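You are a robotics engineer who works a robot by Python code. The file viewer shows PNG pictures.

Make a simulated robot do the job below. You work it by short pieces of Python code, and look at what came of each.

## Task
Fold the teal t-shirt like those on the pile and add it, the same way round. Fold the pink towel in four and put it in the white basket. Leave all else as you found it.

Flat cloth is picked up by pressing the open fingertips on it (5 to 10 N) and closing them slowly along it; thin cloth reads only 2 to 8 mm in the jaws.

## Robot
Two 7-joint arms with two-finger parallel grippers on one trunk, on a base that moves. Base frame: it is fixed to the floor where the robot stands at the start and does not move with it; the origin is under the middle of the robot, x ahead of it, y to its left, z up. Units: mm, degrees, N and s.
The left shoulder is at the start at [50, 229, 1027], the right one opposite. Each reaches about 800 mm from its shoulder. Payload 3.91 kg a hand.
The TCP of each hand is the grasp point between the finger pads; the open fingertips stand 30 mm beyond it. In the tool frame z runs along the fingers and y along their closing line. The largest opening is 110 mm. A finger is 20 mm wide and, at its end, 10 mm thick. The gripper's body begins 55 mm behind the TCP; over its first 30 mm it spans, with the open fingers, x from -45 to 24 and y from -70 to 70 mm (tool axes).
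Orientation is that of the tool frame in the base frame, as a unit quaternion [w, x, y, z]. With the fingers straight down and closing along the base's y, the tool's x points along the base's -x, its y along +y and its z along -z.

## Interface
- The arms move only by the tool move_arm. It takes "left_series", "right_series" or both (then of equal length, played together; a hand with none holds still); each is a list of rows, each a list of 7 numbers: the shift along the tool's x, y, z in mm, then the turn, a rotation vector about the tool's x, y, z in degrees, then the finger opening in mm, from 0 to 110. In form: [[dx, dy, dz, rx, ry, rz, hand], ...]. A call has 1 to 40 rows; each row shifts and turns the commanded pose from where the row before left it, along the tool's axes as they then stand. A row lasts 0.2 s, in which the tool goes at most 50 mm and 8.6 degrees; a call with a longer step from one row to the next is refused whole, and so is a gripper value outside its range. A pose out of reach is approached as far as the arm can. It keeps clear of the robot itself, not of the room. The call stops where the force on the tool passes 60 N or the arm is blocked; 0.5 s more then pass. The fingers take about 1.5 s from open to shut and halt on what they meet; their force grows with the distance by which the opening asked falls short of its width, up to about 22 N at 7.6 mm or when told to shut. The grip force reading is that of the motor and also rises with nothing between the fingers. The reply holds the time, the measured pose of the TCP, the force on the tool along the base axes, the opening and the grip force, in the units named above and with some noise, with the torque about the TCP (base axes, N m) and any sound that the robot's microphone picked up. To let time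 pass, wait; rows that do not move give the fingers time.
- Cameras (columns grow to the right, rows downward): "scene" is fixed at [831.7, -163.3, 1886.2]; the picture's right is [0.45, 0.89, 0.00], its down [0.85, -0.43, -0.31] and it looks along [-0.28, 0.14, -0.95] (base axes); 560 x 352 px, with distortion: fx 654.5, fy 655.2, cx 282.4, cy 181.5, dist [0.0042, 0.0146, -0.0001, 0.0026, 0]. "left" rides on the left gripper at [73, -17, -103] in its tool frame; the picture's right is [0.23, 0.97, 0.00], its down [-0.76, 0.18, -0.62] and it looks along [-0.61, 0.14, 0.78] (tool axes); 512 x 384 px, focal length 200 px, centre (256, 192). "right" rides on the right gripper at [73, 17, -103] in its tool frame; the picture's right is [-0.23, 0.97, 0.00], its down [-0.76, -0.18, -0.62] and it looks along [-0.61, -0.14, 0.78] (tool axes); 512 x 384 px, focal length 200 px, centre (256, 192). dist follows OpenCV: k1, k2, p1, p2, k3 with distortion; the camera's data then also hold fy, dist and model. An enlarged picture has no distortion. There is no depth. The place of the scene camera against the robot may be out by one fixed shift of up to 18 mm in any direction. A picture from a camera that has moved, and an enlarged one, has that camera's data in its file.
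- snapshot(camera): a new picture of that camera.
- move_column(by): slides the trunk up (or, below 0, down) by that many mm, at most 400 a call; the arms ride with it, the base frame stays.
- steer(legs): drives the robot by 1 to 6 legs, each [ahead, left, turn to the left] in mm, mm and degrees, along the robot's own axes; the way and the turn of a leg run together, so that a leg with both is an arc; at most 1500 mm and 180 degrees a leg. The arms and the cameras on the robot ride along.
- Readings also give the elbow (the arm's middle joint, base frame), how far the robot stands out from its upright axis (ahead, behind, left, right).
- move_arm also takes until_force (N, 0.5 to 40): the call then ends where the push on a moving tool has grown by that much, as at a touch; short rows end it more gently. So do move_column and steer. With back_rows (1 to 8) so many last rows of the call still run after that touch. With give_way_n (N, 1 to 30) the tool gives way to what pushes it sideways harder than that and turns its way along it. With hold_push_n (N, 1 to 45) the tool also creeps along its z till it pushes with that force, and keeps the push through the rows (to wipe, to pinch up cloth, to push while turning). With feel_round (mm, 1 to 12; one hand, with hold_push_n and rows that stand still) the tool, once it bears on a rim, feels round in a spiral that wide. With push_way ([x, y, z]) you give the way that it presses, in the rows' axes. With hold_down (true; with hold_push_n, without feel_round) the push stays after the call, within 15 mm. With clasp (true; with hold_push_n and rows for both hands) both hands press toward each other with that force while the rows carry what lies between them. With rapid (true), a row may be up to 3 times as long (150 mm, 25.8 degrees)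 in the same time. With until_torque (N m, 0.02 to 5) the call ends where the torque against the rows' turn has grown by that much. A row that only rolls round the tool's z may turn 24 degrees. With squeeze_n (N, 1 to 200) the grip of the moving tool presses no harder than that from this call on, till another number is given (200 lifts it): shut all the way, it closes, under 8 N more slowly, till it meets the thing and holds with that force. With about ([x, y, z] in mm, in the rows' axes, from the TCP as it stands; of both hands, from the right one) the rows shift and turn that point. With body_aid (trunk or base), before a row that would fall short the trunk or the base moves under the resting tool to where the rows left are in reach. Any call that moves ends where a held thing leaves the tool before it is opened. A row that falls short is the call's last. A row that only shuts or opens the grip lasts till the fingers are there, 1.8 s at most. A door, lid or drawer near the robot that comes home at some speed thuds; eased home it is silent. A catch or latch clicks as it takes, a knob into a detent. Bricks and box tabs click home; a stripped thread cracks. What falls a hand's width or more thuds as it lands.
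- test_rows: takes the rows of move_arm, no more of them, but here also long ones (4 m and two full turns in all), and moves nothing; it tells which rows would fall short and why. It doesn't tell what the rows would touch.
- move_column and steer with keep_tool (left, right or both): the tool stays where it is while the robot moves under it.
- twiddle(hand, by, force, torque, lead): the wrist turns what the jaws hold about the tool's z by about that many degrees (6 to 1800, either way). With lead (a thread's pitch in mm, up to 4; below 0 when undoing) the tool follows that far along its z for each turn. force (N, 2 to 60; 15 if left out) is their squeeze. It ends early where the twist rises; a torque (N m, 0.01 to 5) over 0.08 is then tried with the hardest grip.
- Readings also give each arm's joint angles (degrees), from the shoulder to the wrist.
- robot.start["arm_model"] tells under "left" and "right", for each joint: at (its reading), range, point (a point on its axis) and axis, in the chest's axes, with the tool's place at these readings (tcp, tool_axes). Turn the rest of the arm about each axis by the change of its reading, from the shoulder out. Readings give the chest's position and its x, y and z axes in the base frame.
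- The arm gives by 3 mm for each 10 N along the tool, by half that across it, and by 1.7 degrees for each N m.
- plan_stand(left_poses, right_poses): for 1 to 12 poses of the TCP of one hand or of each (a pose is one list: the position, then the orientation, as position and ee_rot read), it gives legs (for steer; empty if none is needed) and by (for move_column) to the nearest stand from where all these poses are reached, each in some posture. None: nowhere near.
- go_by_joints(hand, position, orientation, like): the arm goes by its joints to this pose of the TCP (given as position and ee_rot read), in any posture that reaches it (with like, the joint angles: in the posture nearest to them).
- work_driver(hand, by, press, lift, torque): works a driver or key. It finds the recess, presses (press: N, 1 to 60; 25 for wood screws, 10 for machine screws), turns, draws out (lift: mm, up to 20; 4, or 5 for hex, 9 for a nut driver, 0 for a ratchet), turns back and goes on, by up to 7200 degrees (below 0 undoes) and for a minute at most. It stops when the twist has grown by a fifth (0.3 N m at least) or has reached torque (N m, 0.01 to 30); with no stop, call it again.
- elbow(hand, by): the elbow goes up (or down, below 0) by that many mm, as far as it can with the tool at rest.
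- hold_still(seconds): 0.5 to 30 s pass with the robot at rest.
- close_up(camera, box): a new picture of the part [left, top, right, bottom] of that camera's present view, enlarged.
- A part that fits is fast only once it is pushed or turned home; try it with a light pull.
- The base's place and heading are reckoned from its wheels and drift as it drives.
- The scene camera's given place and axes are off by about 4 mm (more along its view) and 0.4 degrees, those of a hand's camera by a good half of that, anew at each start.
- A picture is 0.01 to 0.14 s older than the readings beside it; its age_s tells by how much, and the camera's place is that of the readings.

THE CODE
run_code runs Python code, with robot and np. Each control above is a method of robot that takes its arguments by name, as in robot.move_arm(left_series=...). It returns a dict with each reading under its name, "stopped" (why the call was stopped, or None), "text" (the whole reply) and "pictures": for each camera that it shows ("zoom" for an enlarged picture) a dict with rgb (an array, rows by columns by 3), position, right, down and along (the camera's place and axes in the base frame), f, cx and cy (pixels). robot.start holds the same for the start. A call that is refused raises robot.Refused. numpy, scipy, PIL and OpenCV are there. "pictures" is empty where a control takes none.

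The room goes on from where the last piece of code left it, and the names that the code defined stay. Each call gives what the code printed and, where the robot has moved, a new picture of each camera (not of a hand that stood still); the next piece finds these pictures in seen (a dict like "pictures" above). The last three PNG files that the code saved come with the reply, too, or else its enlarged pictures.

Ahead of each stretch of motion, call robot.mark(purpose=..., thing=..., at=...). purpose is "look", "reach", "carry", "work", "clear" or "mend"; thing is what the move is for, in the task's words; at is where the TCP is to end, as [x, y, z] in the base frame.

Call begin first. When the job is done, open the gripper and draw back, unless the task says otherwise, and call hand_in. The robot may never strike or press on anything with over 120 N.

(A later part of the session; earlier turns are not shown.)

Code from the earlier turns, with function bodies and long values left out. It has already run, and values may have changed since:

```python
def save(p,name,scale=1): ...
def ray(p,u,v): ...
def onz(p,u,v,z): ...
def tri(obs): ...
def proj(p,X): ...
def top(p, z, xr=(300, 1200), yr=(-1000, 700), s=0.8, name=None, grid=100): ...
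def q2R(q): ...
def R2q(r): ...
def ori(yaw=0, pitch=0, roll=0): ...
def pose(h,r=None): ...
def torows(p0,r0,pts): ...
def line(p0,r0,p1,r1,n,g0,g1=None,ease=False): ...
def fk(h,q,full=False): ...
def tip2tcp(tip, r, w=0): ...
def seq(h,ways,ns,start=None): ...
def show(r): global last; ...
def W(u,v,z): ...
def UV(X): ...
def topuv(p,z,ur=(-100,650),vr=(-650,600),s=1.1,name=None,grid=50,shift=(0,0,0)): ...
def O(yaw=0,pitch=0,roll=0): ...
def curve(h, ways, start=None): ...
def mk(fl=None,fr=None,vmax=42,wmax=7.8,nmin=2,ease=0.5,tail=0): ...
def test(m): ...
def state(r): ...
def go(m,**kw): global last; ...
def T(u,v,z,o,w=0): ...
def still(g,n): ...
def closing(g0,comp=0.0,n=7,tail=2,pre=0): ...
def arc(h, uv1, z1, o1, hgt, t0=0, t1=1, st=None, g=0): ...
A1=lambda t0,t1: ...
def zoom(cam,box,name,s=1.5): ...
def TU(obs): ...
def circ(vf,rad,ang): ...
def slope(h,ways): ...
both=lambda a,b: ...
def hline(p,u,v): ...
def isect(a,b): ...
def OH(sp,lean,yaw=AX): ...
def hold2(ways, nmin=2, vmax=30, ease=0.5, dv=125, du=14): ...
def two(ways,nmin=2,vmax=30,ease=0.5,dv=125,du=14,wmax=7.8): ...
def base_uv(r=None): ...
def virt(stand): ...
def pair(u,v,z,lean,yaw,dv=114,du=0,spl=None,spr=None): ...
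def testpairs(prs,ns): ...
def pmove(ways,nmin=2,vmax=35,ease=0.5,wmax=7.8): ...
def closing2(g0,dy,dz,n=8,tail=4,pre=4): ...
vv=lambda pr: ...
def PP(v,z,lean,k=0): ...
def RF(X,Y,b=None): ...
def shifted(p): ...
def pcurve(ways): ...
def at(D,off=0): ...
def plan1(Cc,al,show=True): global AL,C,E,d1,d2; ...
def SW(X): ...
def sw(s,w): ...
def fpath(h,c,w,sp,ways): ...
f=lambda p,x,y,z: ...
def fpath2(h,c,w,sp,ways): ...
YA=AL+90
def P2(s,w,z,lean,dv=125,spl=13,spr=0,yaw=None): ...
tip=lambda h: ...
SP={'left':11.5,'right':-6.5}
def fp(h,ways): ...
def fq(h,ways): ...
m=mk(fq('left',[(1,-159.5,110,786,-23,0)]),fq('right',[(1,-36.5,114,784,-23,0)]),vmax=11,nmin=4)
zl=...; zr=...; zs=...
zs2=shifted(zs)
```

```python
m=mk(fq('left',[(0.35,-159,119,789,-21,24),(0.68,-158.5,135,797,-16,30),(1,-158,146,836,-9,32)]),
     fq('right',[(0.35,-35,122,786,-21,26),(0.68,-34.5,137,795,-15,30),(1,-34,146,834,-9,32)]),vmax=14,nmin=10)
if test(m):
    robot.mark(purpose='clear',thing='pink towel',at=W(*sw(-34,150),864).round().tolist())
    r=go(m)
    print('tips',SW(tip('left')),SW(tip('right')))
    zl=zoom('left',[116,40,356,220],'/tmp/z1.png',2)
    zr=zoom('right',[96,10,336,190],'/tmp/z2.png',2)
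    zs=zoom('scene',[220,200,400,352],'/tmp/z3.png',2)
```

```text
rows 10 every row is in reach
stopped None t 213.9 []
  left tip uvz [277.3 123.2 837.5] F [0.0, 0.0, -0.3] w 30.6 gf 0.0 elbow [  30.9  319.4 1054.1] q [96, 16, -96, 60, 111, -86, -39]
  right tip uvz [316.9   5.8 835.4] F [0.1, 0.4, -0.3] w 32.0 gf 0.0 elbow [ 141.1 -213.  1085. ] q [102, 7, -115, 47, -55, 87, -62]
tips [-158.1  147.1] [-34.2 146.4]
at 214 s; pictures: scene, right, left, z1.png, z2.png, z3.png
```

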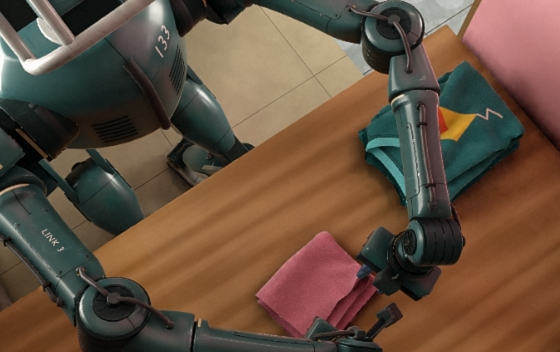

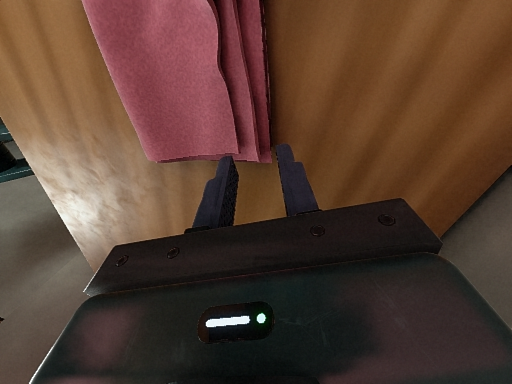

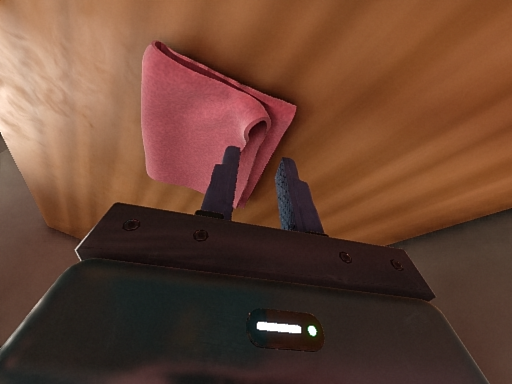

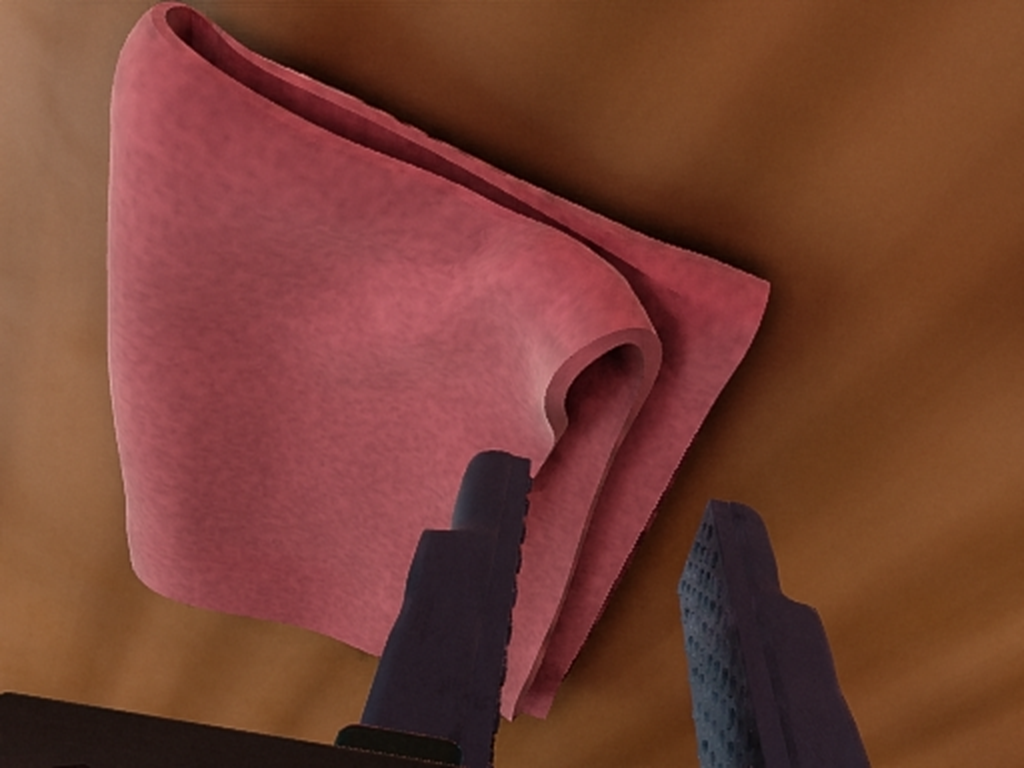

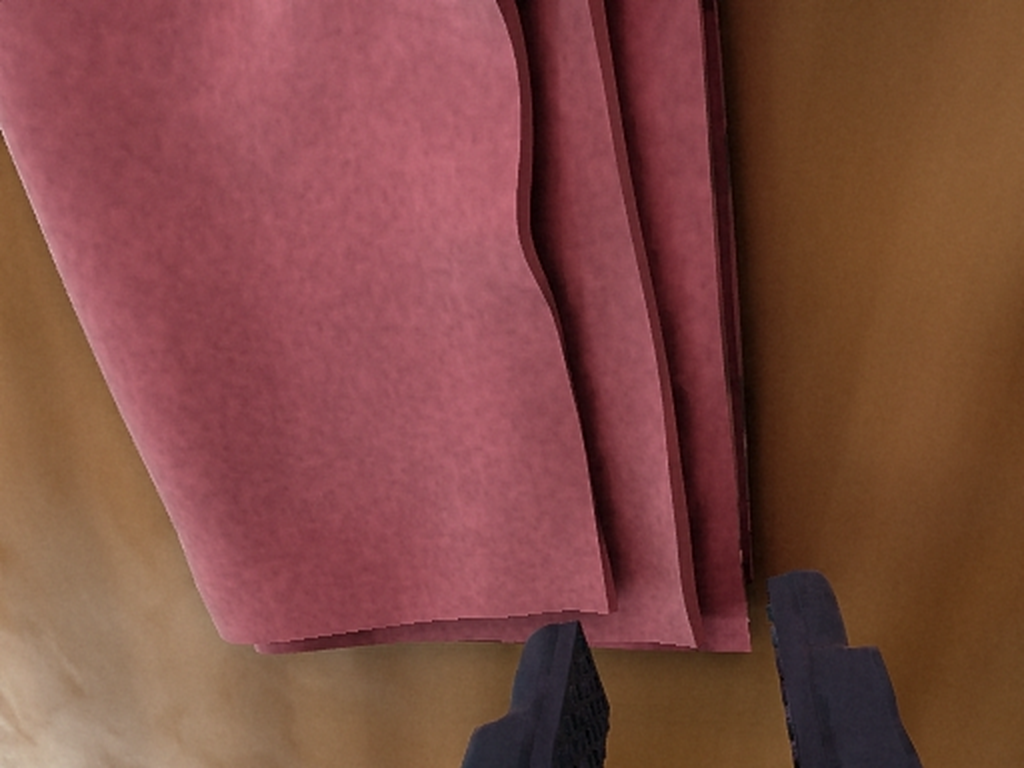

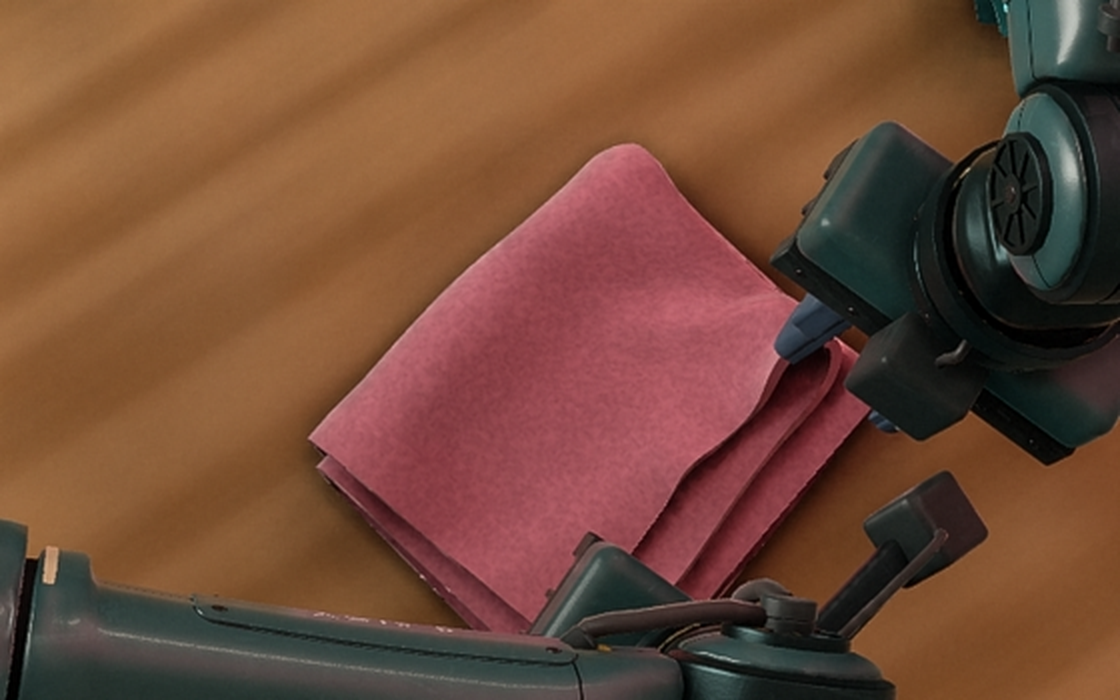

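```python
zs2=shifted(zs)
print('R layer4',[f(zr,x/2,y/2,778) for x,y in [(497,0),(520,100),(520,245),(570,380),(608,612)]])
print('R layer3',[f(zr,x/2,y/2,773) for x,y in [(590,0),(625,200),(665,390),(695,646)]])
print('R layer2',[f(zr,x/2,y/2,767) for x,y in [(700,0),(725,380),(750,652)]])
print('R layer1',[f(zr,x/2,y/2,762) for x,y in [(720,0),(745,400),(752,580)]])
print('S layer4',[f(zs2,x/2,y/2,778) for x,y in [(778,362),(752,412),(690,467),(635,553)]])
print('S layer3',[f(zs2,x/2,y/2,773) for x,y in [(838,350),(825,395),(745,485),(680,582)]])
print('S layer2',[f(zs2,x/2,y/2,767) for x,y in [(868,410),(800,490),(722,590)]])
print('S fold',[f(zs2,x/2,y/2,772) for x,y in [(308,438),(370,370),(440,292),(520,220),(600,152)]],'inner',f(zs2,317/2,467/2,770))
print('S sides',[f(zs2,x/2,y/2,772) for x,y in [(650,152),(700,215),(790,295)]],[f(zs2,x/2,y/2,772) for x,y in [(420,530),(525,620)]],[f(zs2,x/2,y/2,766) for x,y in [(400,555),(465,625)]])
print('L curl',(lambda t:(SW(t[0]),t))(TU([(zl,650/2,340/2),(zs2,836/2,345/2)])),'far corner',f(zl,769/2,283/2,770))
```

```text
R layer4 [[-135.6, 124.5], [-121.4, 123.9], [-99.6, 116.2], [-73.6, 118.9], [-20.4, 112.3]]
R layer3 [[-132.3, 139.8], [-102.2, 138.1], [-66.9, 137.8], [-6.0, 130.9]]
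R layer2 [[-128.2, 158.3], [-65.5, 150.2], [0.3, 143.5]]
R layer1 [[-128.3, 161.3], [-59.8, 152.9], [-17.3, 146.7]]
S layer4 [[-145.7, 132.8], [-124.8, 134.8], [-95.1, 126.9], [-57.9, 127.2]]
S layer3 [[-163.0, 148.8], [-146.2, 153.7], [-101.8, 147.0], [-59.2, 146.4]]
S layer2 [[-151.7, 169.9], [-112.6, 164.8], [-66.1, 160.5]]
S fold [[-25.6, 5.2], [-59.1, 9.7], [-97.8, 14.7], [-137.4, 24.1], [-176.3, 34.4]] inner [-19.0, 13.8]
S sides [[-187.0, 50.1], [-177.3, 78.9], [-170.6, 123.1]] [[-21.4, 58.1], [-16.4, 107.5]] [[-10.4, 56.7], [-3.1, 90.4]]
L curl (array([-162. ,  146.7]), (array([275.6, 126.7, 783.4]), [0.4, 0.4])) far corner [-175.5, 167.1]
at 214 s; pictures: none, as the robot has not moved
```

```python
zrA,zlA=zr,zl
m=mk(fq('left',[(1,-158,136,802,0,38)]),fq('right',[(1,-37,118,795,2,41)]),vmax=18,nmin=4)
if test(m):
    robot.mark(purpose='mend',thing='pink towel',at=W(*sw(-37,118),806).round().tolist())
    r=go(m)
    print('tips',SW(tip('left')),SW(tip('right')))
    zl=zoom('left',[176,70,356,205],'/tmp/z1.png',2)
    zr=zoom('right',[166,80,346,215],'/tmp/z2.png',2)
```

```text
rows 4 every row is in reach
stopped None t 215.1 []
  left tip uvz [265.9 118.8 804.3] F [-0.2, -0.3, -0.3] w 37.4 gf 0.0 elbow [  17.6  347.2 1047.1] q [95, 22, -99, 76, 102, -74, -30]
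  right tip uvz [288.9  -0.8 796.1] F [-0.1, 0.0, -0.2] w 39.6 gf 0.0 elbow [ 139.  -272.4 1105. ] q [107, 18, -120, 76, -63, 65, -48]
tips [-157.7  134.9] [-37.1 117.7]
at 215 s; pictures: scene, right, left, z1.png, z2.png
```

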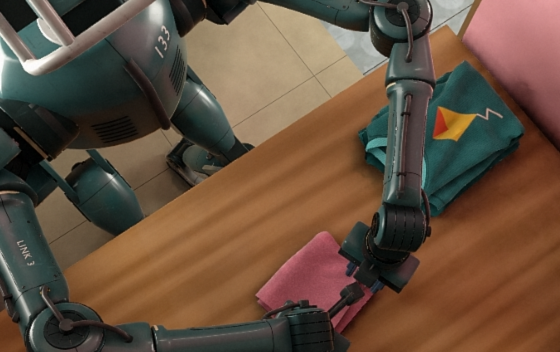

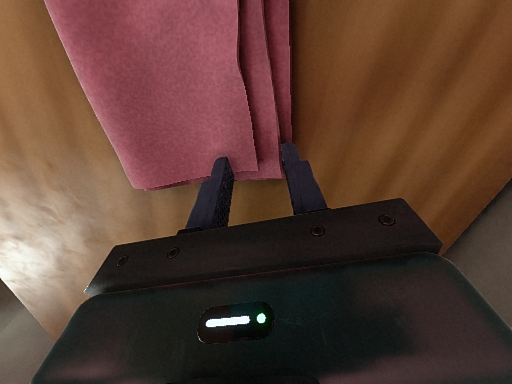

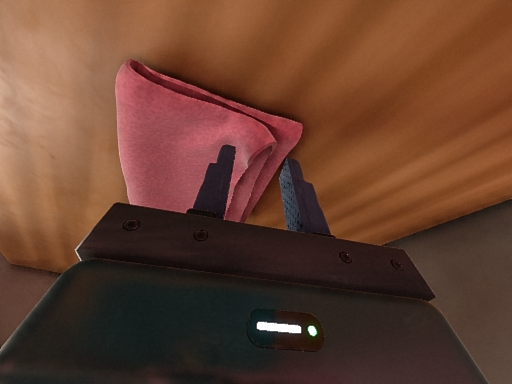

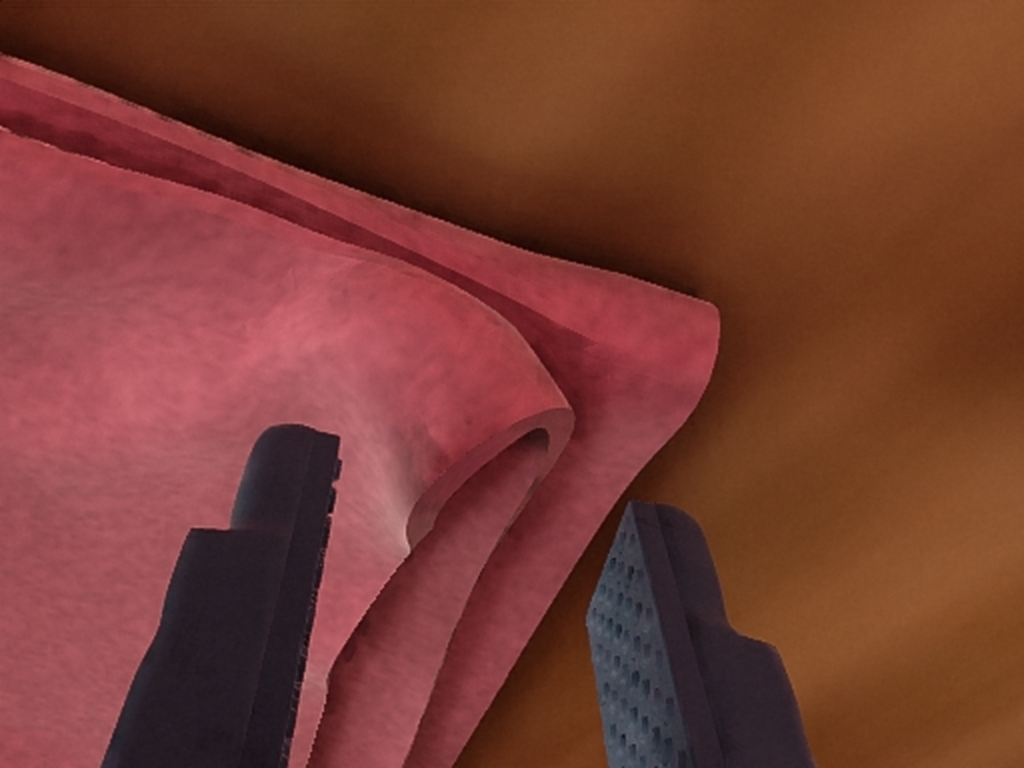

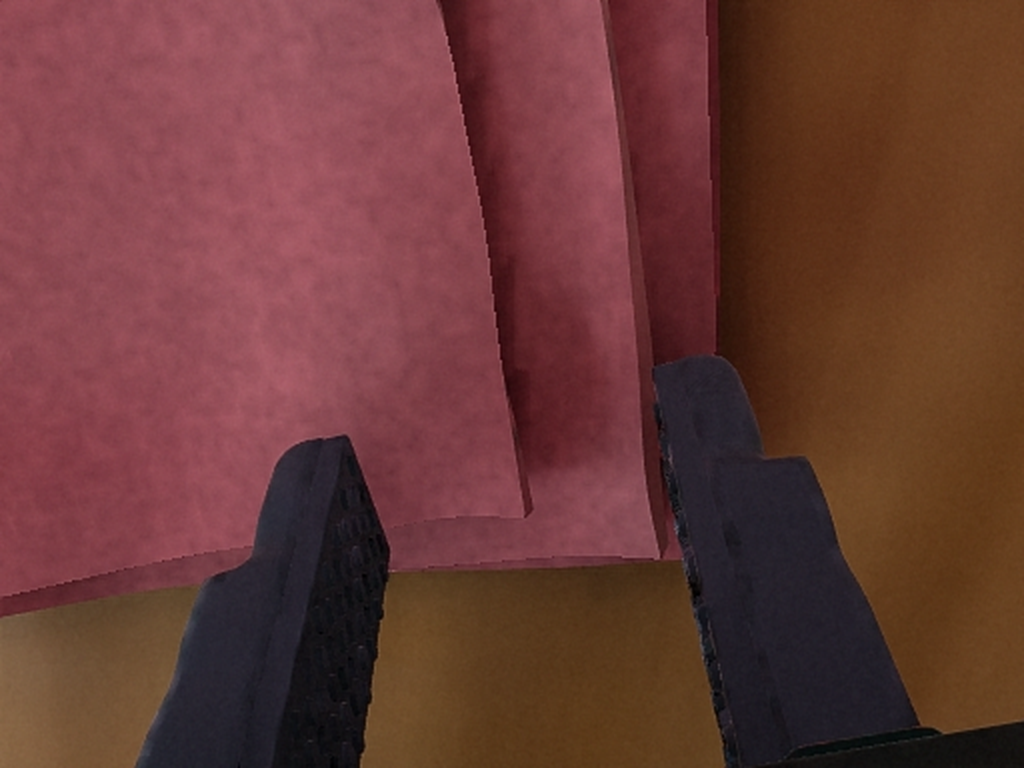

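```python
def T2(obs):
    X,e=TU([(p,x/2,y/2) for p,x,y in obs]); return SW(X).tolist(),X[2],e
print('layer4 corner',T2([(zrA,608,612),(zr,525,517)]))
print('layer3 corner',T2([(zrA,695,646),(zr,657,558)]))
print('left curl apex',T2([(zlA,648,331),(zl,568,408)]),'kink',T2([(zlA,553,445),(zl,410,553)]),'low corner',T2([(zlA,769,283),(zl,715,305)]))
print('R layer4',[f(zr,x/2,y/2,778) for x,y in [(470,150),(495,300),(515,460)]])
print('R layer3',[f(zr,x/2,y/2,773) for x,y in [(620,200),(637,350),(647,500)]])
print('L layer3',[f(zl,x/2,y/2,775) for x,y in [(560,452),(510,530),(470,605),(440,670)]])
```

```text
layer4 corner ([-24.3, 116.2], np.float64(787.9), [0.2, 0.2])
layer3 corner ([-10.6, 133.8], np.float64(783.2), [0.2, 0.2])
left curl apex ([-171.5, 145.7], np.float64(796.9), [0.4, 0.4]) kink ([-132.1, 131.7], np.float64(787.7), [0.8, 0.8]) low corner ([-175.7, 167.1], np.float64(769.8), [0.2, 0.2])
R layer4 [[-72.6, 120.1], [-53.1, 118.7], [-29.3, 116.0]]
R layer3 [[-61.1, 138.3], [-40.0, 136.9], [-16.0, 134.3]]
L layer3 [[-148.8, 152.2], [-131.0, 148.8], [-111.7, 146.5], [-92.8, 145.1]]
at 215 s; pictures: none, as the robot has not moved
```

```python
m=mk(fq('left',[(0.4,-158,138,797,0,38),(1,-158,138,782,0,38)]),fq('right',[(0.4,-37,121.5,792,0,41),(1,-37,122,785,-1,41)]),vmax=10,nmin=3)
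r=go(m)
r=go(dict(right_series=still(41,6)),hold_push_n=3)
print('tips',SW(tip('left')),SW(tip('right')))
zl=zoom('left',[176,70,356,205],'/tmp/z1.png',2)
zr=zoom('right',[166,80,346,215],'/tmp/z2.png',2)
```

```text
stopped None t 216.2 []
  left tip uvz [268.9 120.3 783.6] F [0.0, 0.0, 0.0] w 37.4 gf 0.2 elbow [  20.2  344.7 1042.3] q [94, 21, -101, 75, 102, -72, -30]
  right tip uvz [2.925e+02 3.000e-01 7.853e+02] F [-0.3, 0.4, -0.1] w 39.6 gf 0.0 elbow [ 142.3 -257.7 1093. ] q [105, 15, -120, 71, -61, 68, -52]
stopped None t 217.8 []
  left tip uvz [268.8 120.5 783.8] F [-0.1, -0.1, 0.3] w 37.4 gf 0.0 elbow [  20.2  344.7 1042.3] q [94, 21, -101, 75, 102, -72, -30]
  right tip uvz [292.2   1.2 778.7] F [0.4, 0.3, 1.0] w 39.6 gf 0.0 elbow [ 143.7 -257.  1089.1] q [104, 15, -120, 71, -61, 68, -52]
tips [-158.3  138.2] [-37.9 121.5]
at 218 s; pictures: scene, right, left, z1.png, z2.png
```

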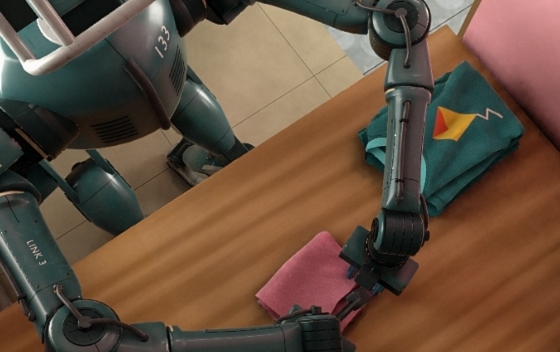

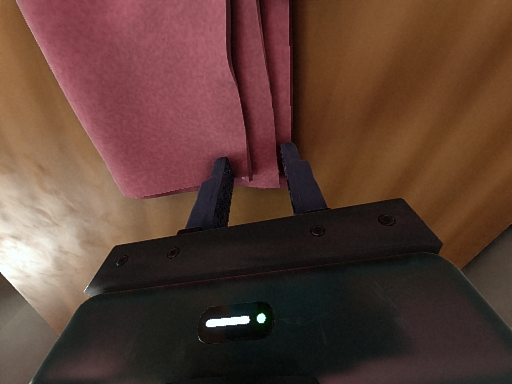

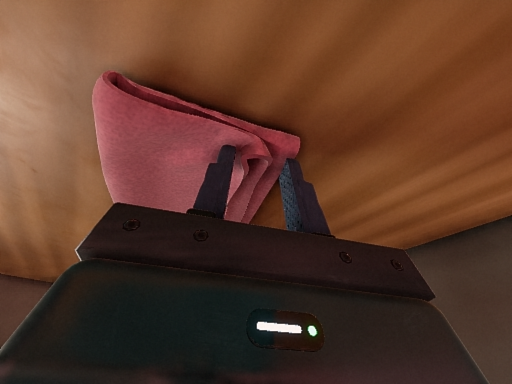

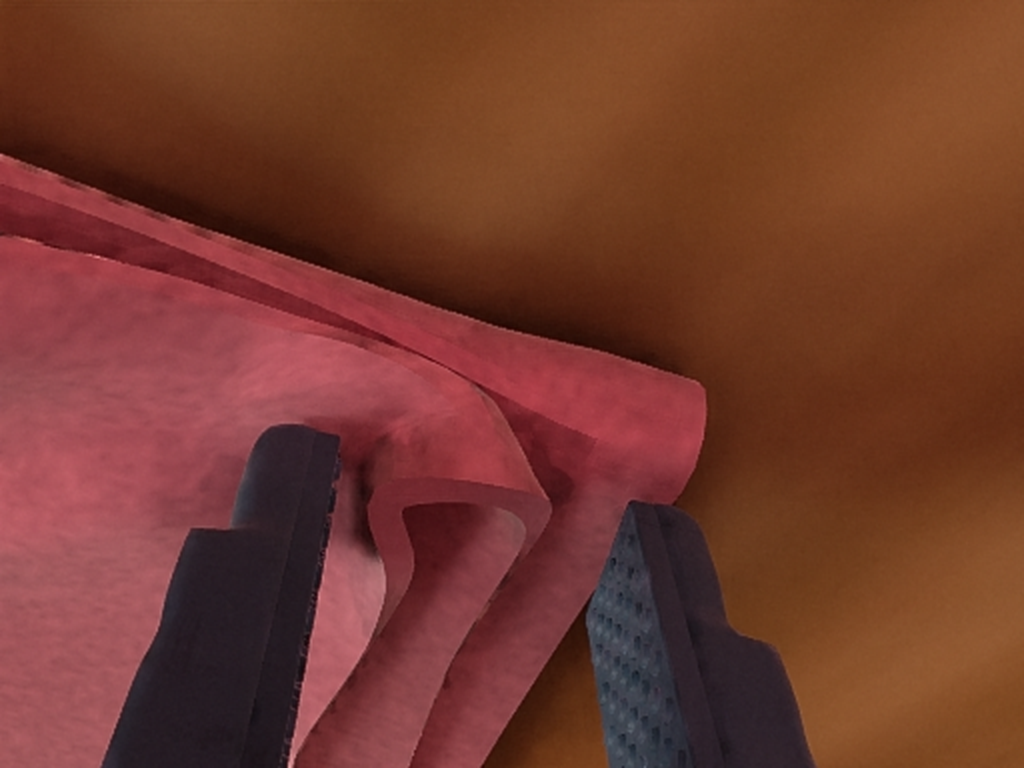

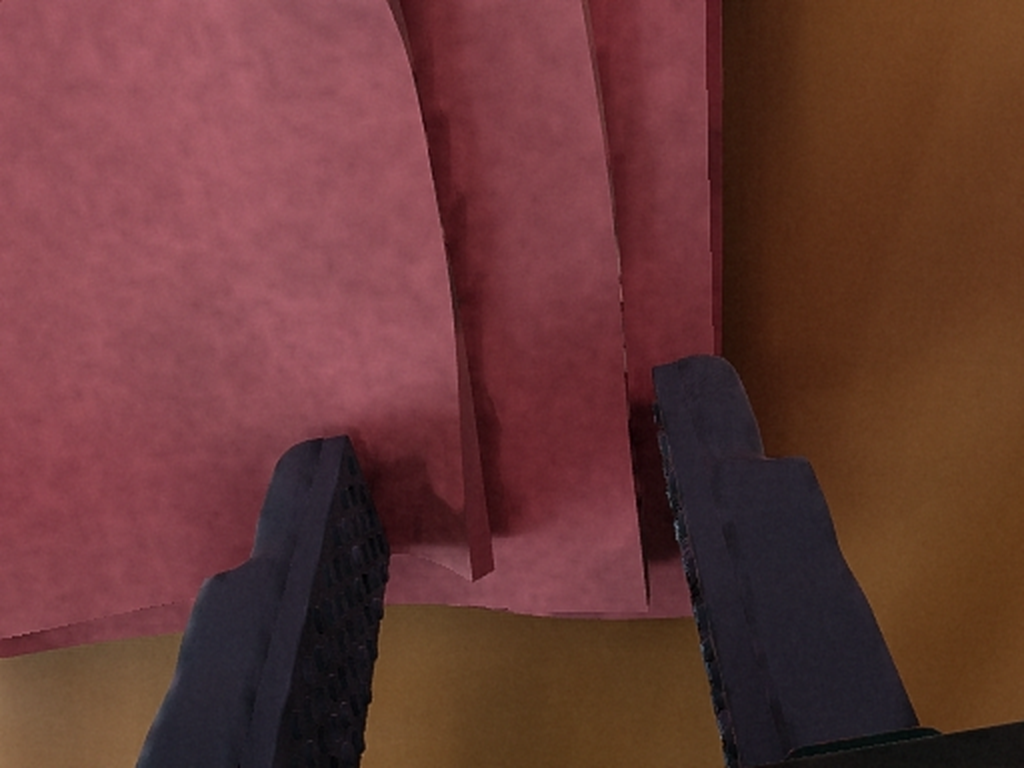

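```python
r=go(dict(left_series=closing(38,-12,n=8,tail=3),right_series=closing(41,-14,n=8,tail=3)),squeeze_n=20)
print('tips',SW(tip('left')),SW(tip('right')))
zl=zoom('left',[176,70,356,205],'/tmp/z1.png',2)
zr=zoom('right',[166,80,346,215],'/tmp/z2.png',2)
```

```text
stopped None t 220.1 []
  left tip uvz [257.4 116.4 783.8] F [0.0, -0.2, -0.2] w 4.3 gf 21.9 elbow [  16.1  350.5 1043. ] q [94, 22, -101, 79, 101, -71, -28]
  right tip uvz [279.   -3.7 779.4] F [0.4, 1.0, 0.8] w 7.6 gf 7.6 elbow [ 141.7 -266.8 1095.1] q [105, 17, -120, 75, -62, 66, -49]
tips [-158.2  126.1] [-37.6 107.4]
at 220 s; pictures: scene, right, left, z1.png, z2.png
```

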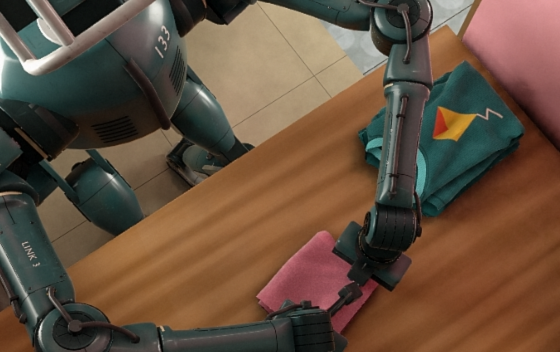

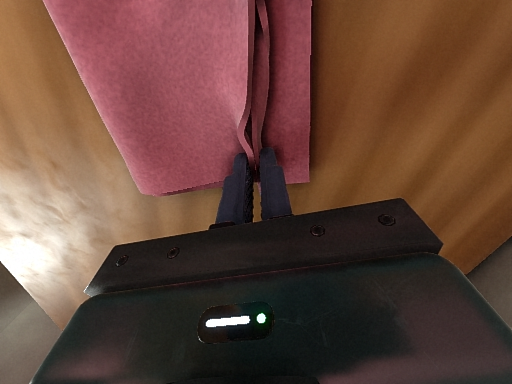

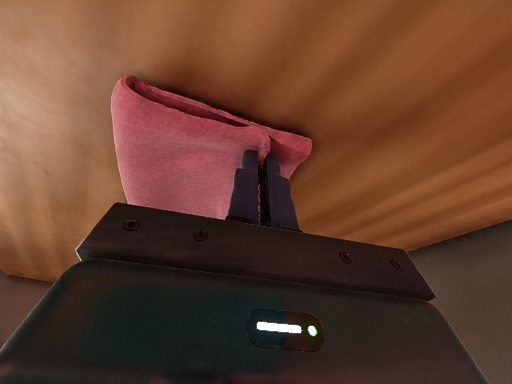

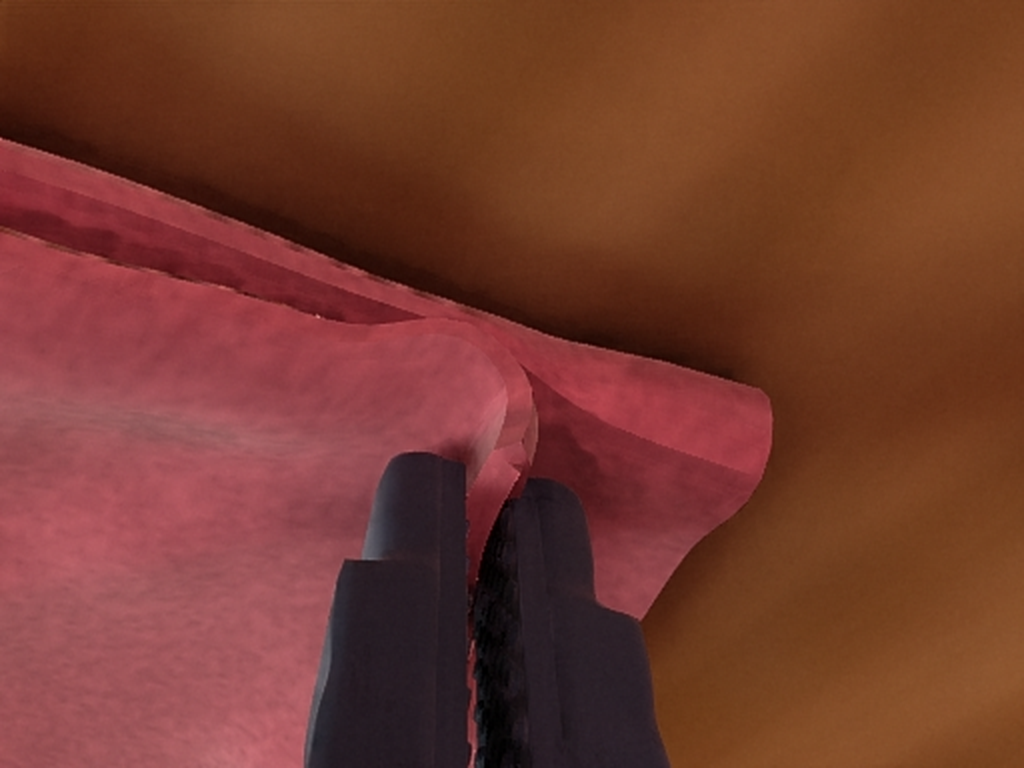

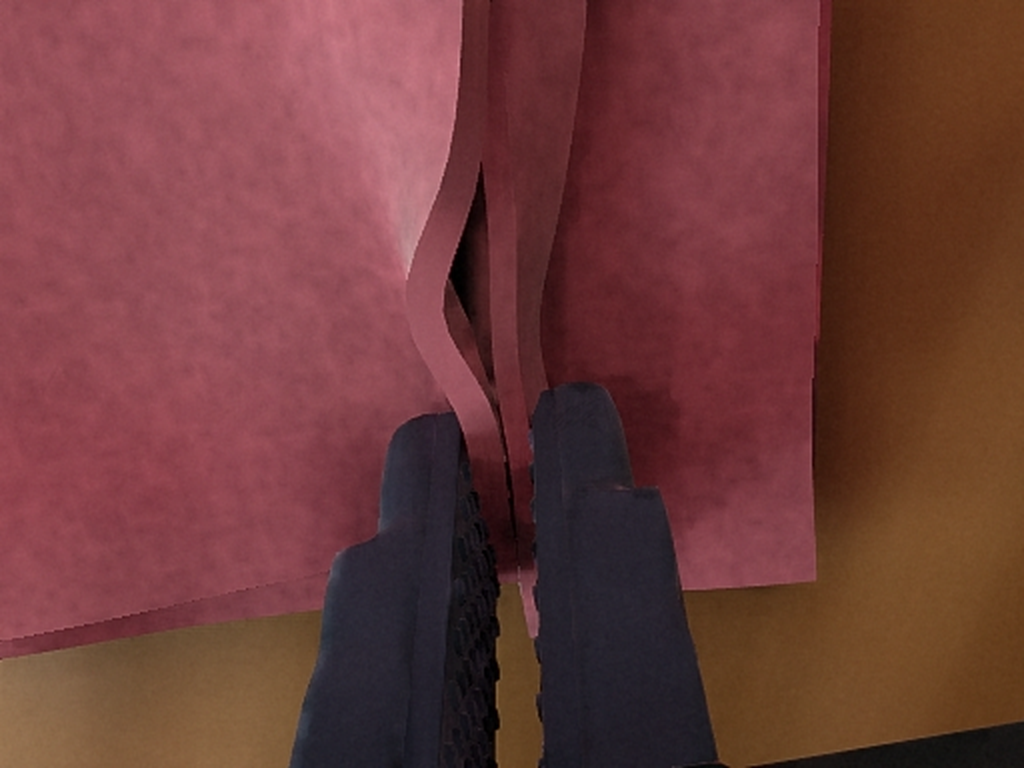

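```python
m=mk(fq('left',[(0.4,-158,129,806,-3,0),(1,-157,157,803,-8,0)]),fq('right',[(0.4,-37,111,803,-3,0),(1,-35.5,141,799,-8,0)]),vmax=10,nmin=6)
if test(m):
    robot.mark(purpose='mend',thing='pink towel',at=W(*sw(-35.5,145),829).round().tolist())
    r=go(m)
    print('tips',SW(tip('left')),SW(tip('right')))
    zl=zoom('left',[96,40,356,235],'/tmp/z1.png',2)
    zr=zoom('right',[96,20,356,215],'/tmp/z2.png',2)
    zs=zoom('scene',[220,200,400,352],'/tmp/z3.png',2)
```

```text
rows 8 every row is in reach
stopped None t 222.1 []
  left tip uvz [286.7 125.3 804.4] F [0.0, -0.1, -0.3] w 4.3 gf 21.5 elbow [  34.8  313.9 1036.9] q [92, 15, -97, 58, 109, -83, -40]
  right tip uvz [310.7   5.1 799.1] F [-0.2, 0.7, -0.3] w 7.6 gf 7.6 elbow [ 144.1 -224.5 1074.9] q [101, 9, -117, 53, -56, 80, -60]
tips [-157.   156.7] [-35.6 140.3]
at 222 s; pictures: scene, right, left, z1.png, z2.png, z3.png
```

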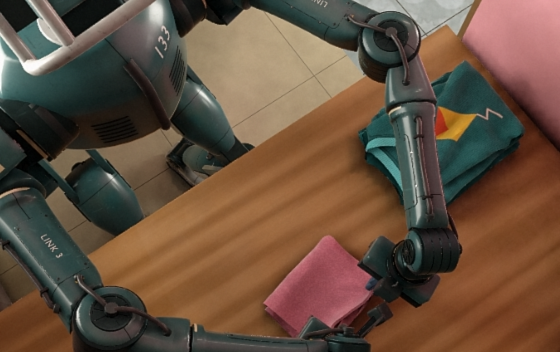

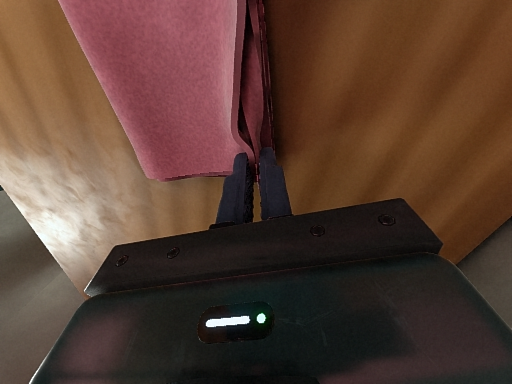

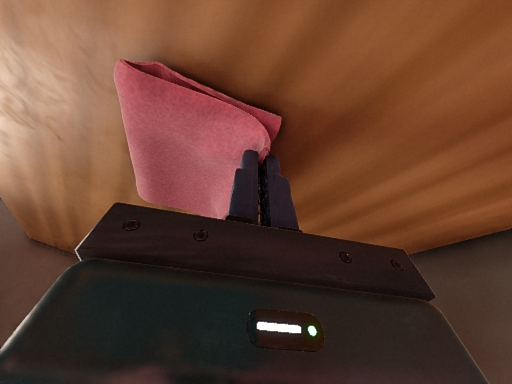

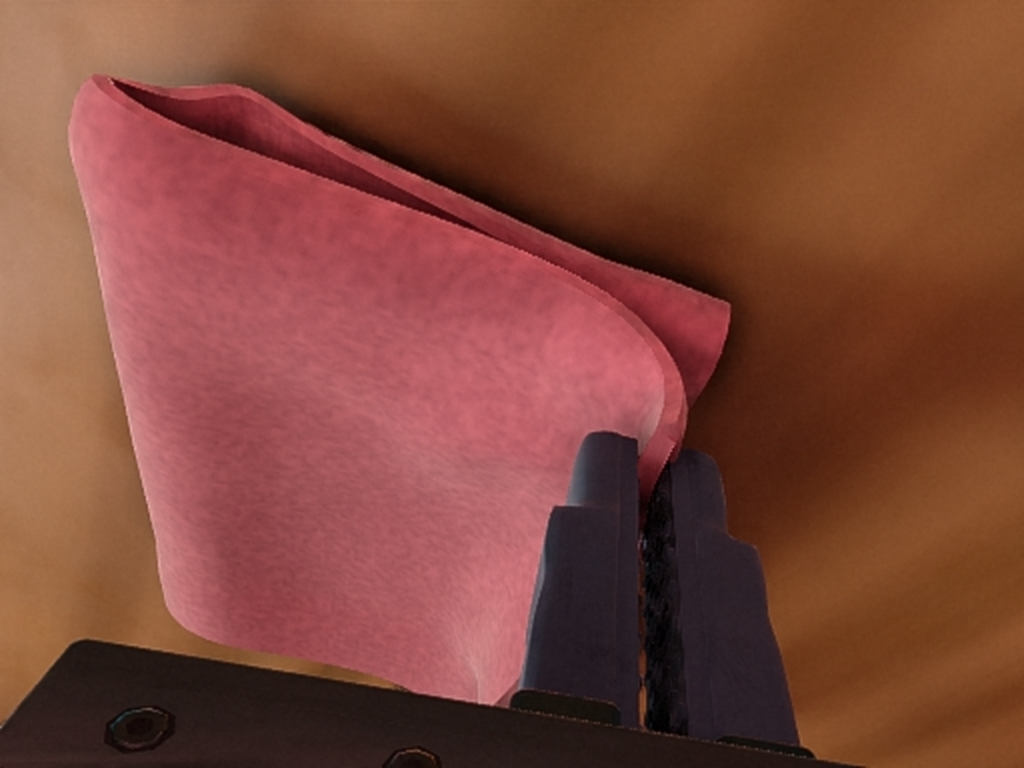

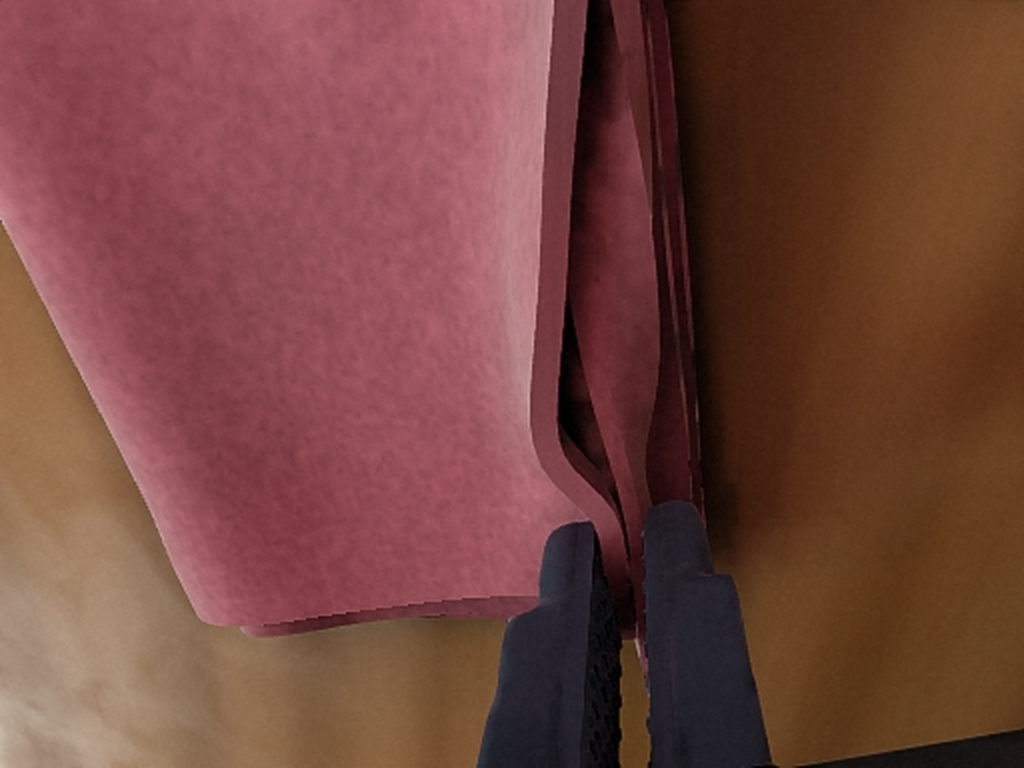

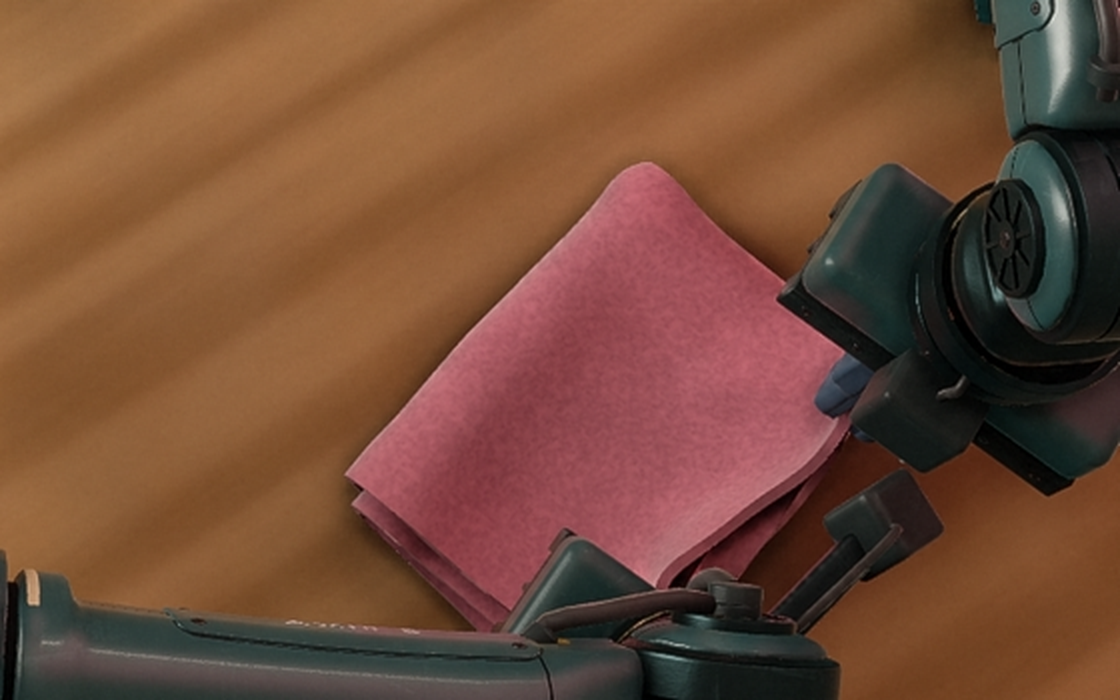

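```python
zs2=shifted(zs)
print('L far corner',f(zl,729/2,303/2,770),'fold',f(zl,95/2,76/2,780))
print('R layer1',[f(zr,x/2,y/2,764) for x,y in [(665,0),(685,250),(705,510)]],'layer2',[f(zr,x/2,y/2,770) for x,y in [(645,0),(665,250),(695,490)]],'layer3',[f(zr,x/2,y/2,790) for x,y in [(635,0),(655,250)]],'layer4',[f(zr,x/2,y/2,800) for x,y in [(555,0),(540,250)]])
print('S fold',[f(zs2,x/2,y/2,775) for x,y in [(345,475),(450,358),(530,272),(625,168)]])
```

```text
L far corner [-177.5, 166.0] fold [-187.4, 46.2]
R layer1 [[-118.2, 159.9], [-81.1, 155.9], [-28.5, 150.1]] layer2 [[-118.1, 157.3], [-82.3, 153.0], [-35.6, 149.7]] layer3 [[-115.4, 158.1], [-83.9, 154.2]] layer4 [[-116.6, 148.8], [-88.5, 137.9]]
S fold [[-21.9, 24.4], [-79.1, 31.9], [-122.6, 38.4], [-175.8, 45.9]]
at 222 s; pictures: none, as the robot has not moved
```

```python
m=mk(fq('left',[(1,-157,153,787,-8,0)]),fq('right',[(1,-35.5,136,783,-8,0)]),vmax=8,nmin=3)
r=go(m)
m=mk(fq('left',[(0.4,-157,165,788,-7,30),(0.65,-157,170,798,-5,36),(1,-158,168,842,0,38)]),
     fq('right',[(0.4,-35.5,147,784,-7,32),(0.65,-35.5,152,795,-5,38),(1,-36,148,840,0,42)]),vmax=17,nmin=8)
if test(m):
    robot.mark(purpose='clear',thing='pink towel',at=W(*sw(-36,148),870).round().tolist())
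    r=go(m)
    print('tips',SW(tip('left')),SW(tip('right')))
    zl=zoom('left',[96,20,356,215],'/tmp/z1.png',2)
    zr=zoom('right',[96,0,356,195],'/tmp/z2.png',2)
    zs=zoom('scene',[220,200,400,352],'/tmp/z3.png',2)
```

```text
stopped None t 223.3 []
  left tip uvz [283.6 124.4 789.1] F [0.2, 0.1, 0.2] w 4.3 gf 22.4 elbow [  33.5  316.1 1028.1] q [91, 15, -97, 59, 108, -81, -40]
  right tip uvz [307.1   3.8 784.7] F [0.2, 1.0, 0.0] w 7.6 gf 7.7 elbow [ 145.2 -224.6 1068. ] q [100, 9, -117, 54, -57, 79, -60]
rows 9 every row is in reach
stopped None t 225.7 []
  left tip uvz [296.8 129.7 844.3] F [0.0, -0.3, -0.1] w 37.8 gf 0.0 elbow [  25.9  326.3 1065. ] q [98, 17, -98, 65, 106, -80, -36]
  right tip uvz [318.3   7.3 841.5] F [-0.3, 0.3, -0.1] w 42.1 gf 0.0 elbow [ 138.5 -246.  1109. ] q [108, 13, -117, 62, -58, 75, -56]
tips [-157.9  167.7] [-35.2 148.2]
at 226 s; pictures: scene, right, left, z1.png, z2.png, z3.png
```

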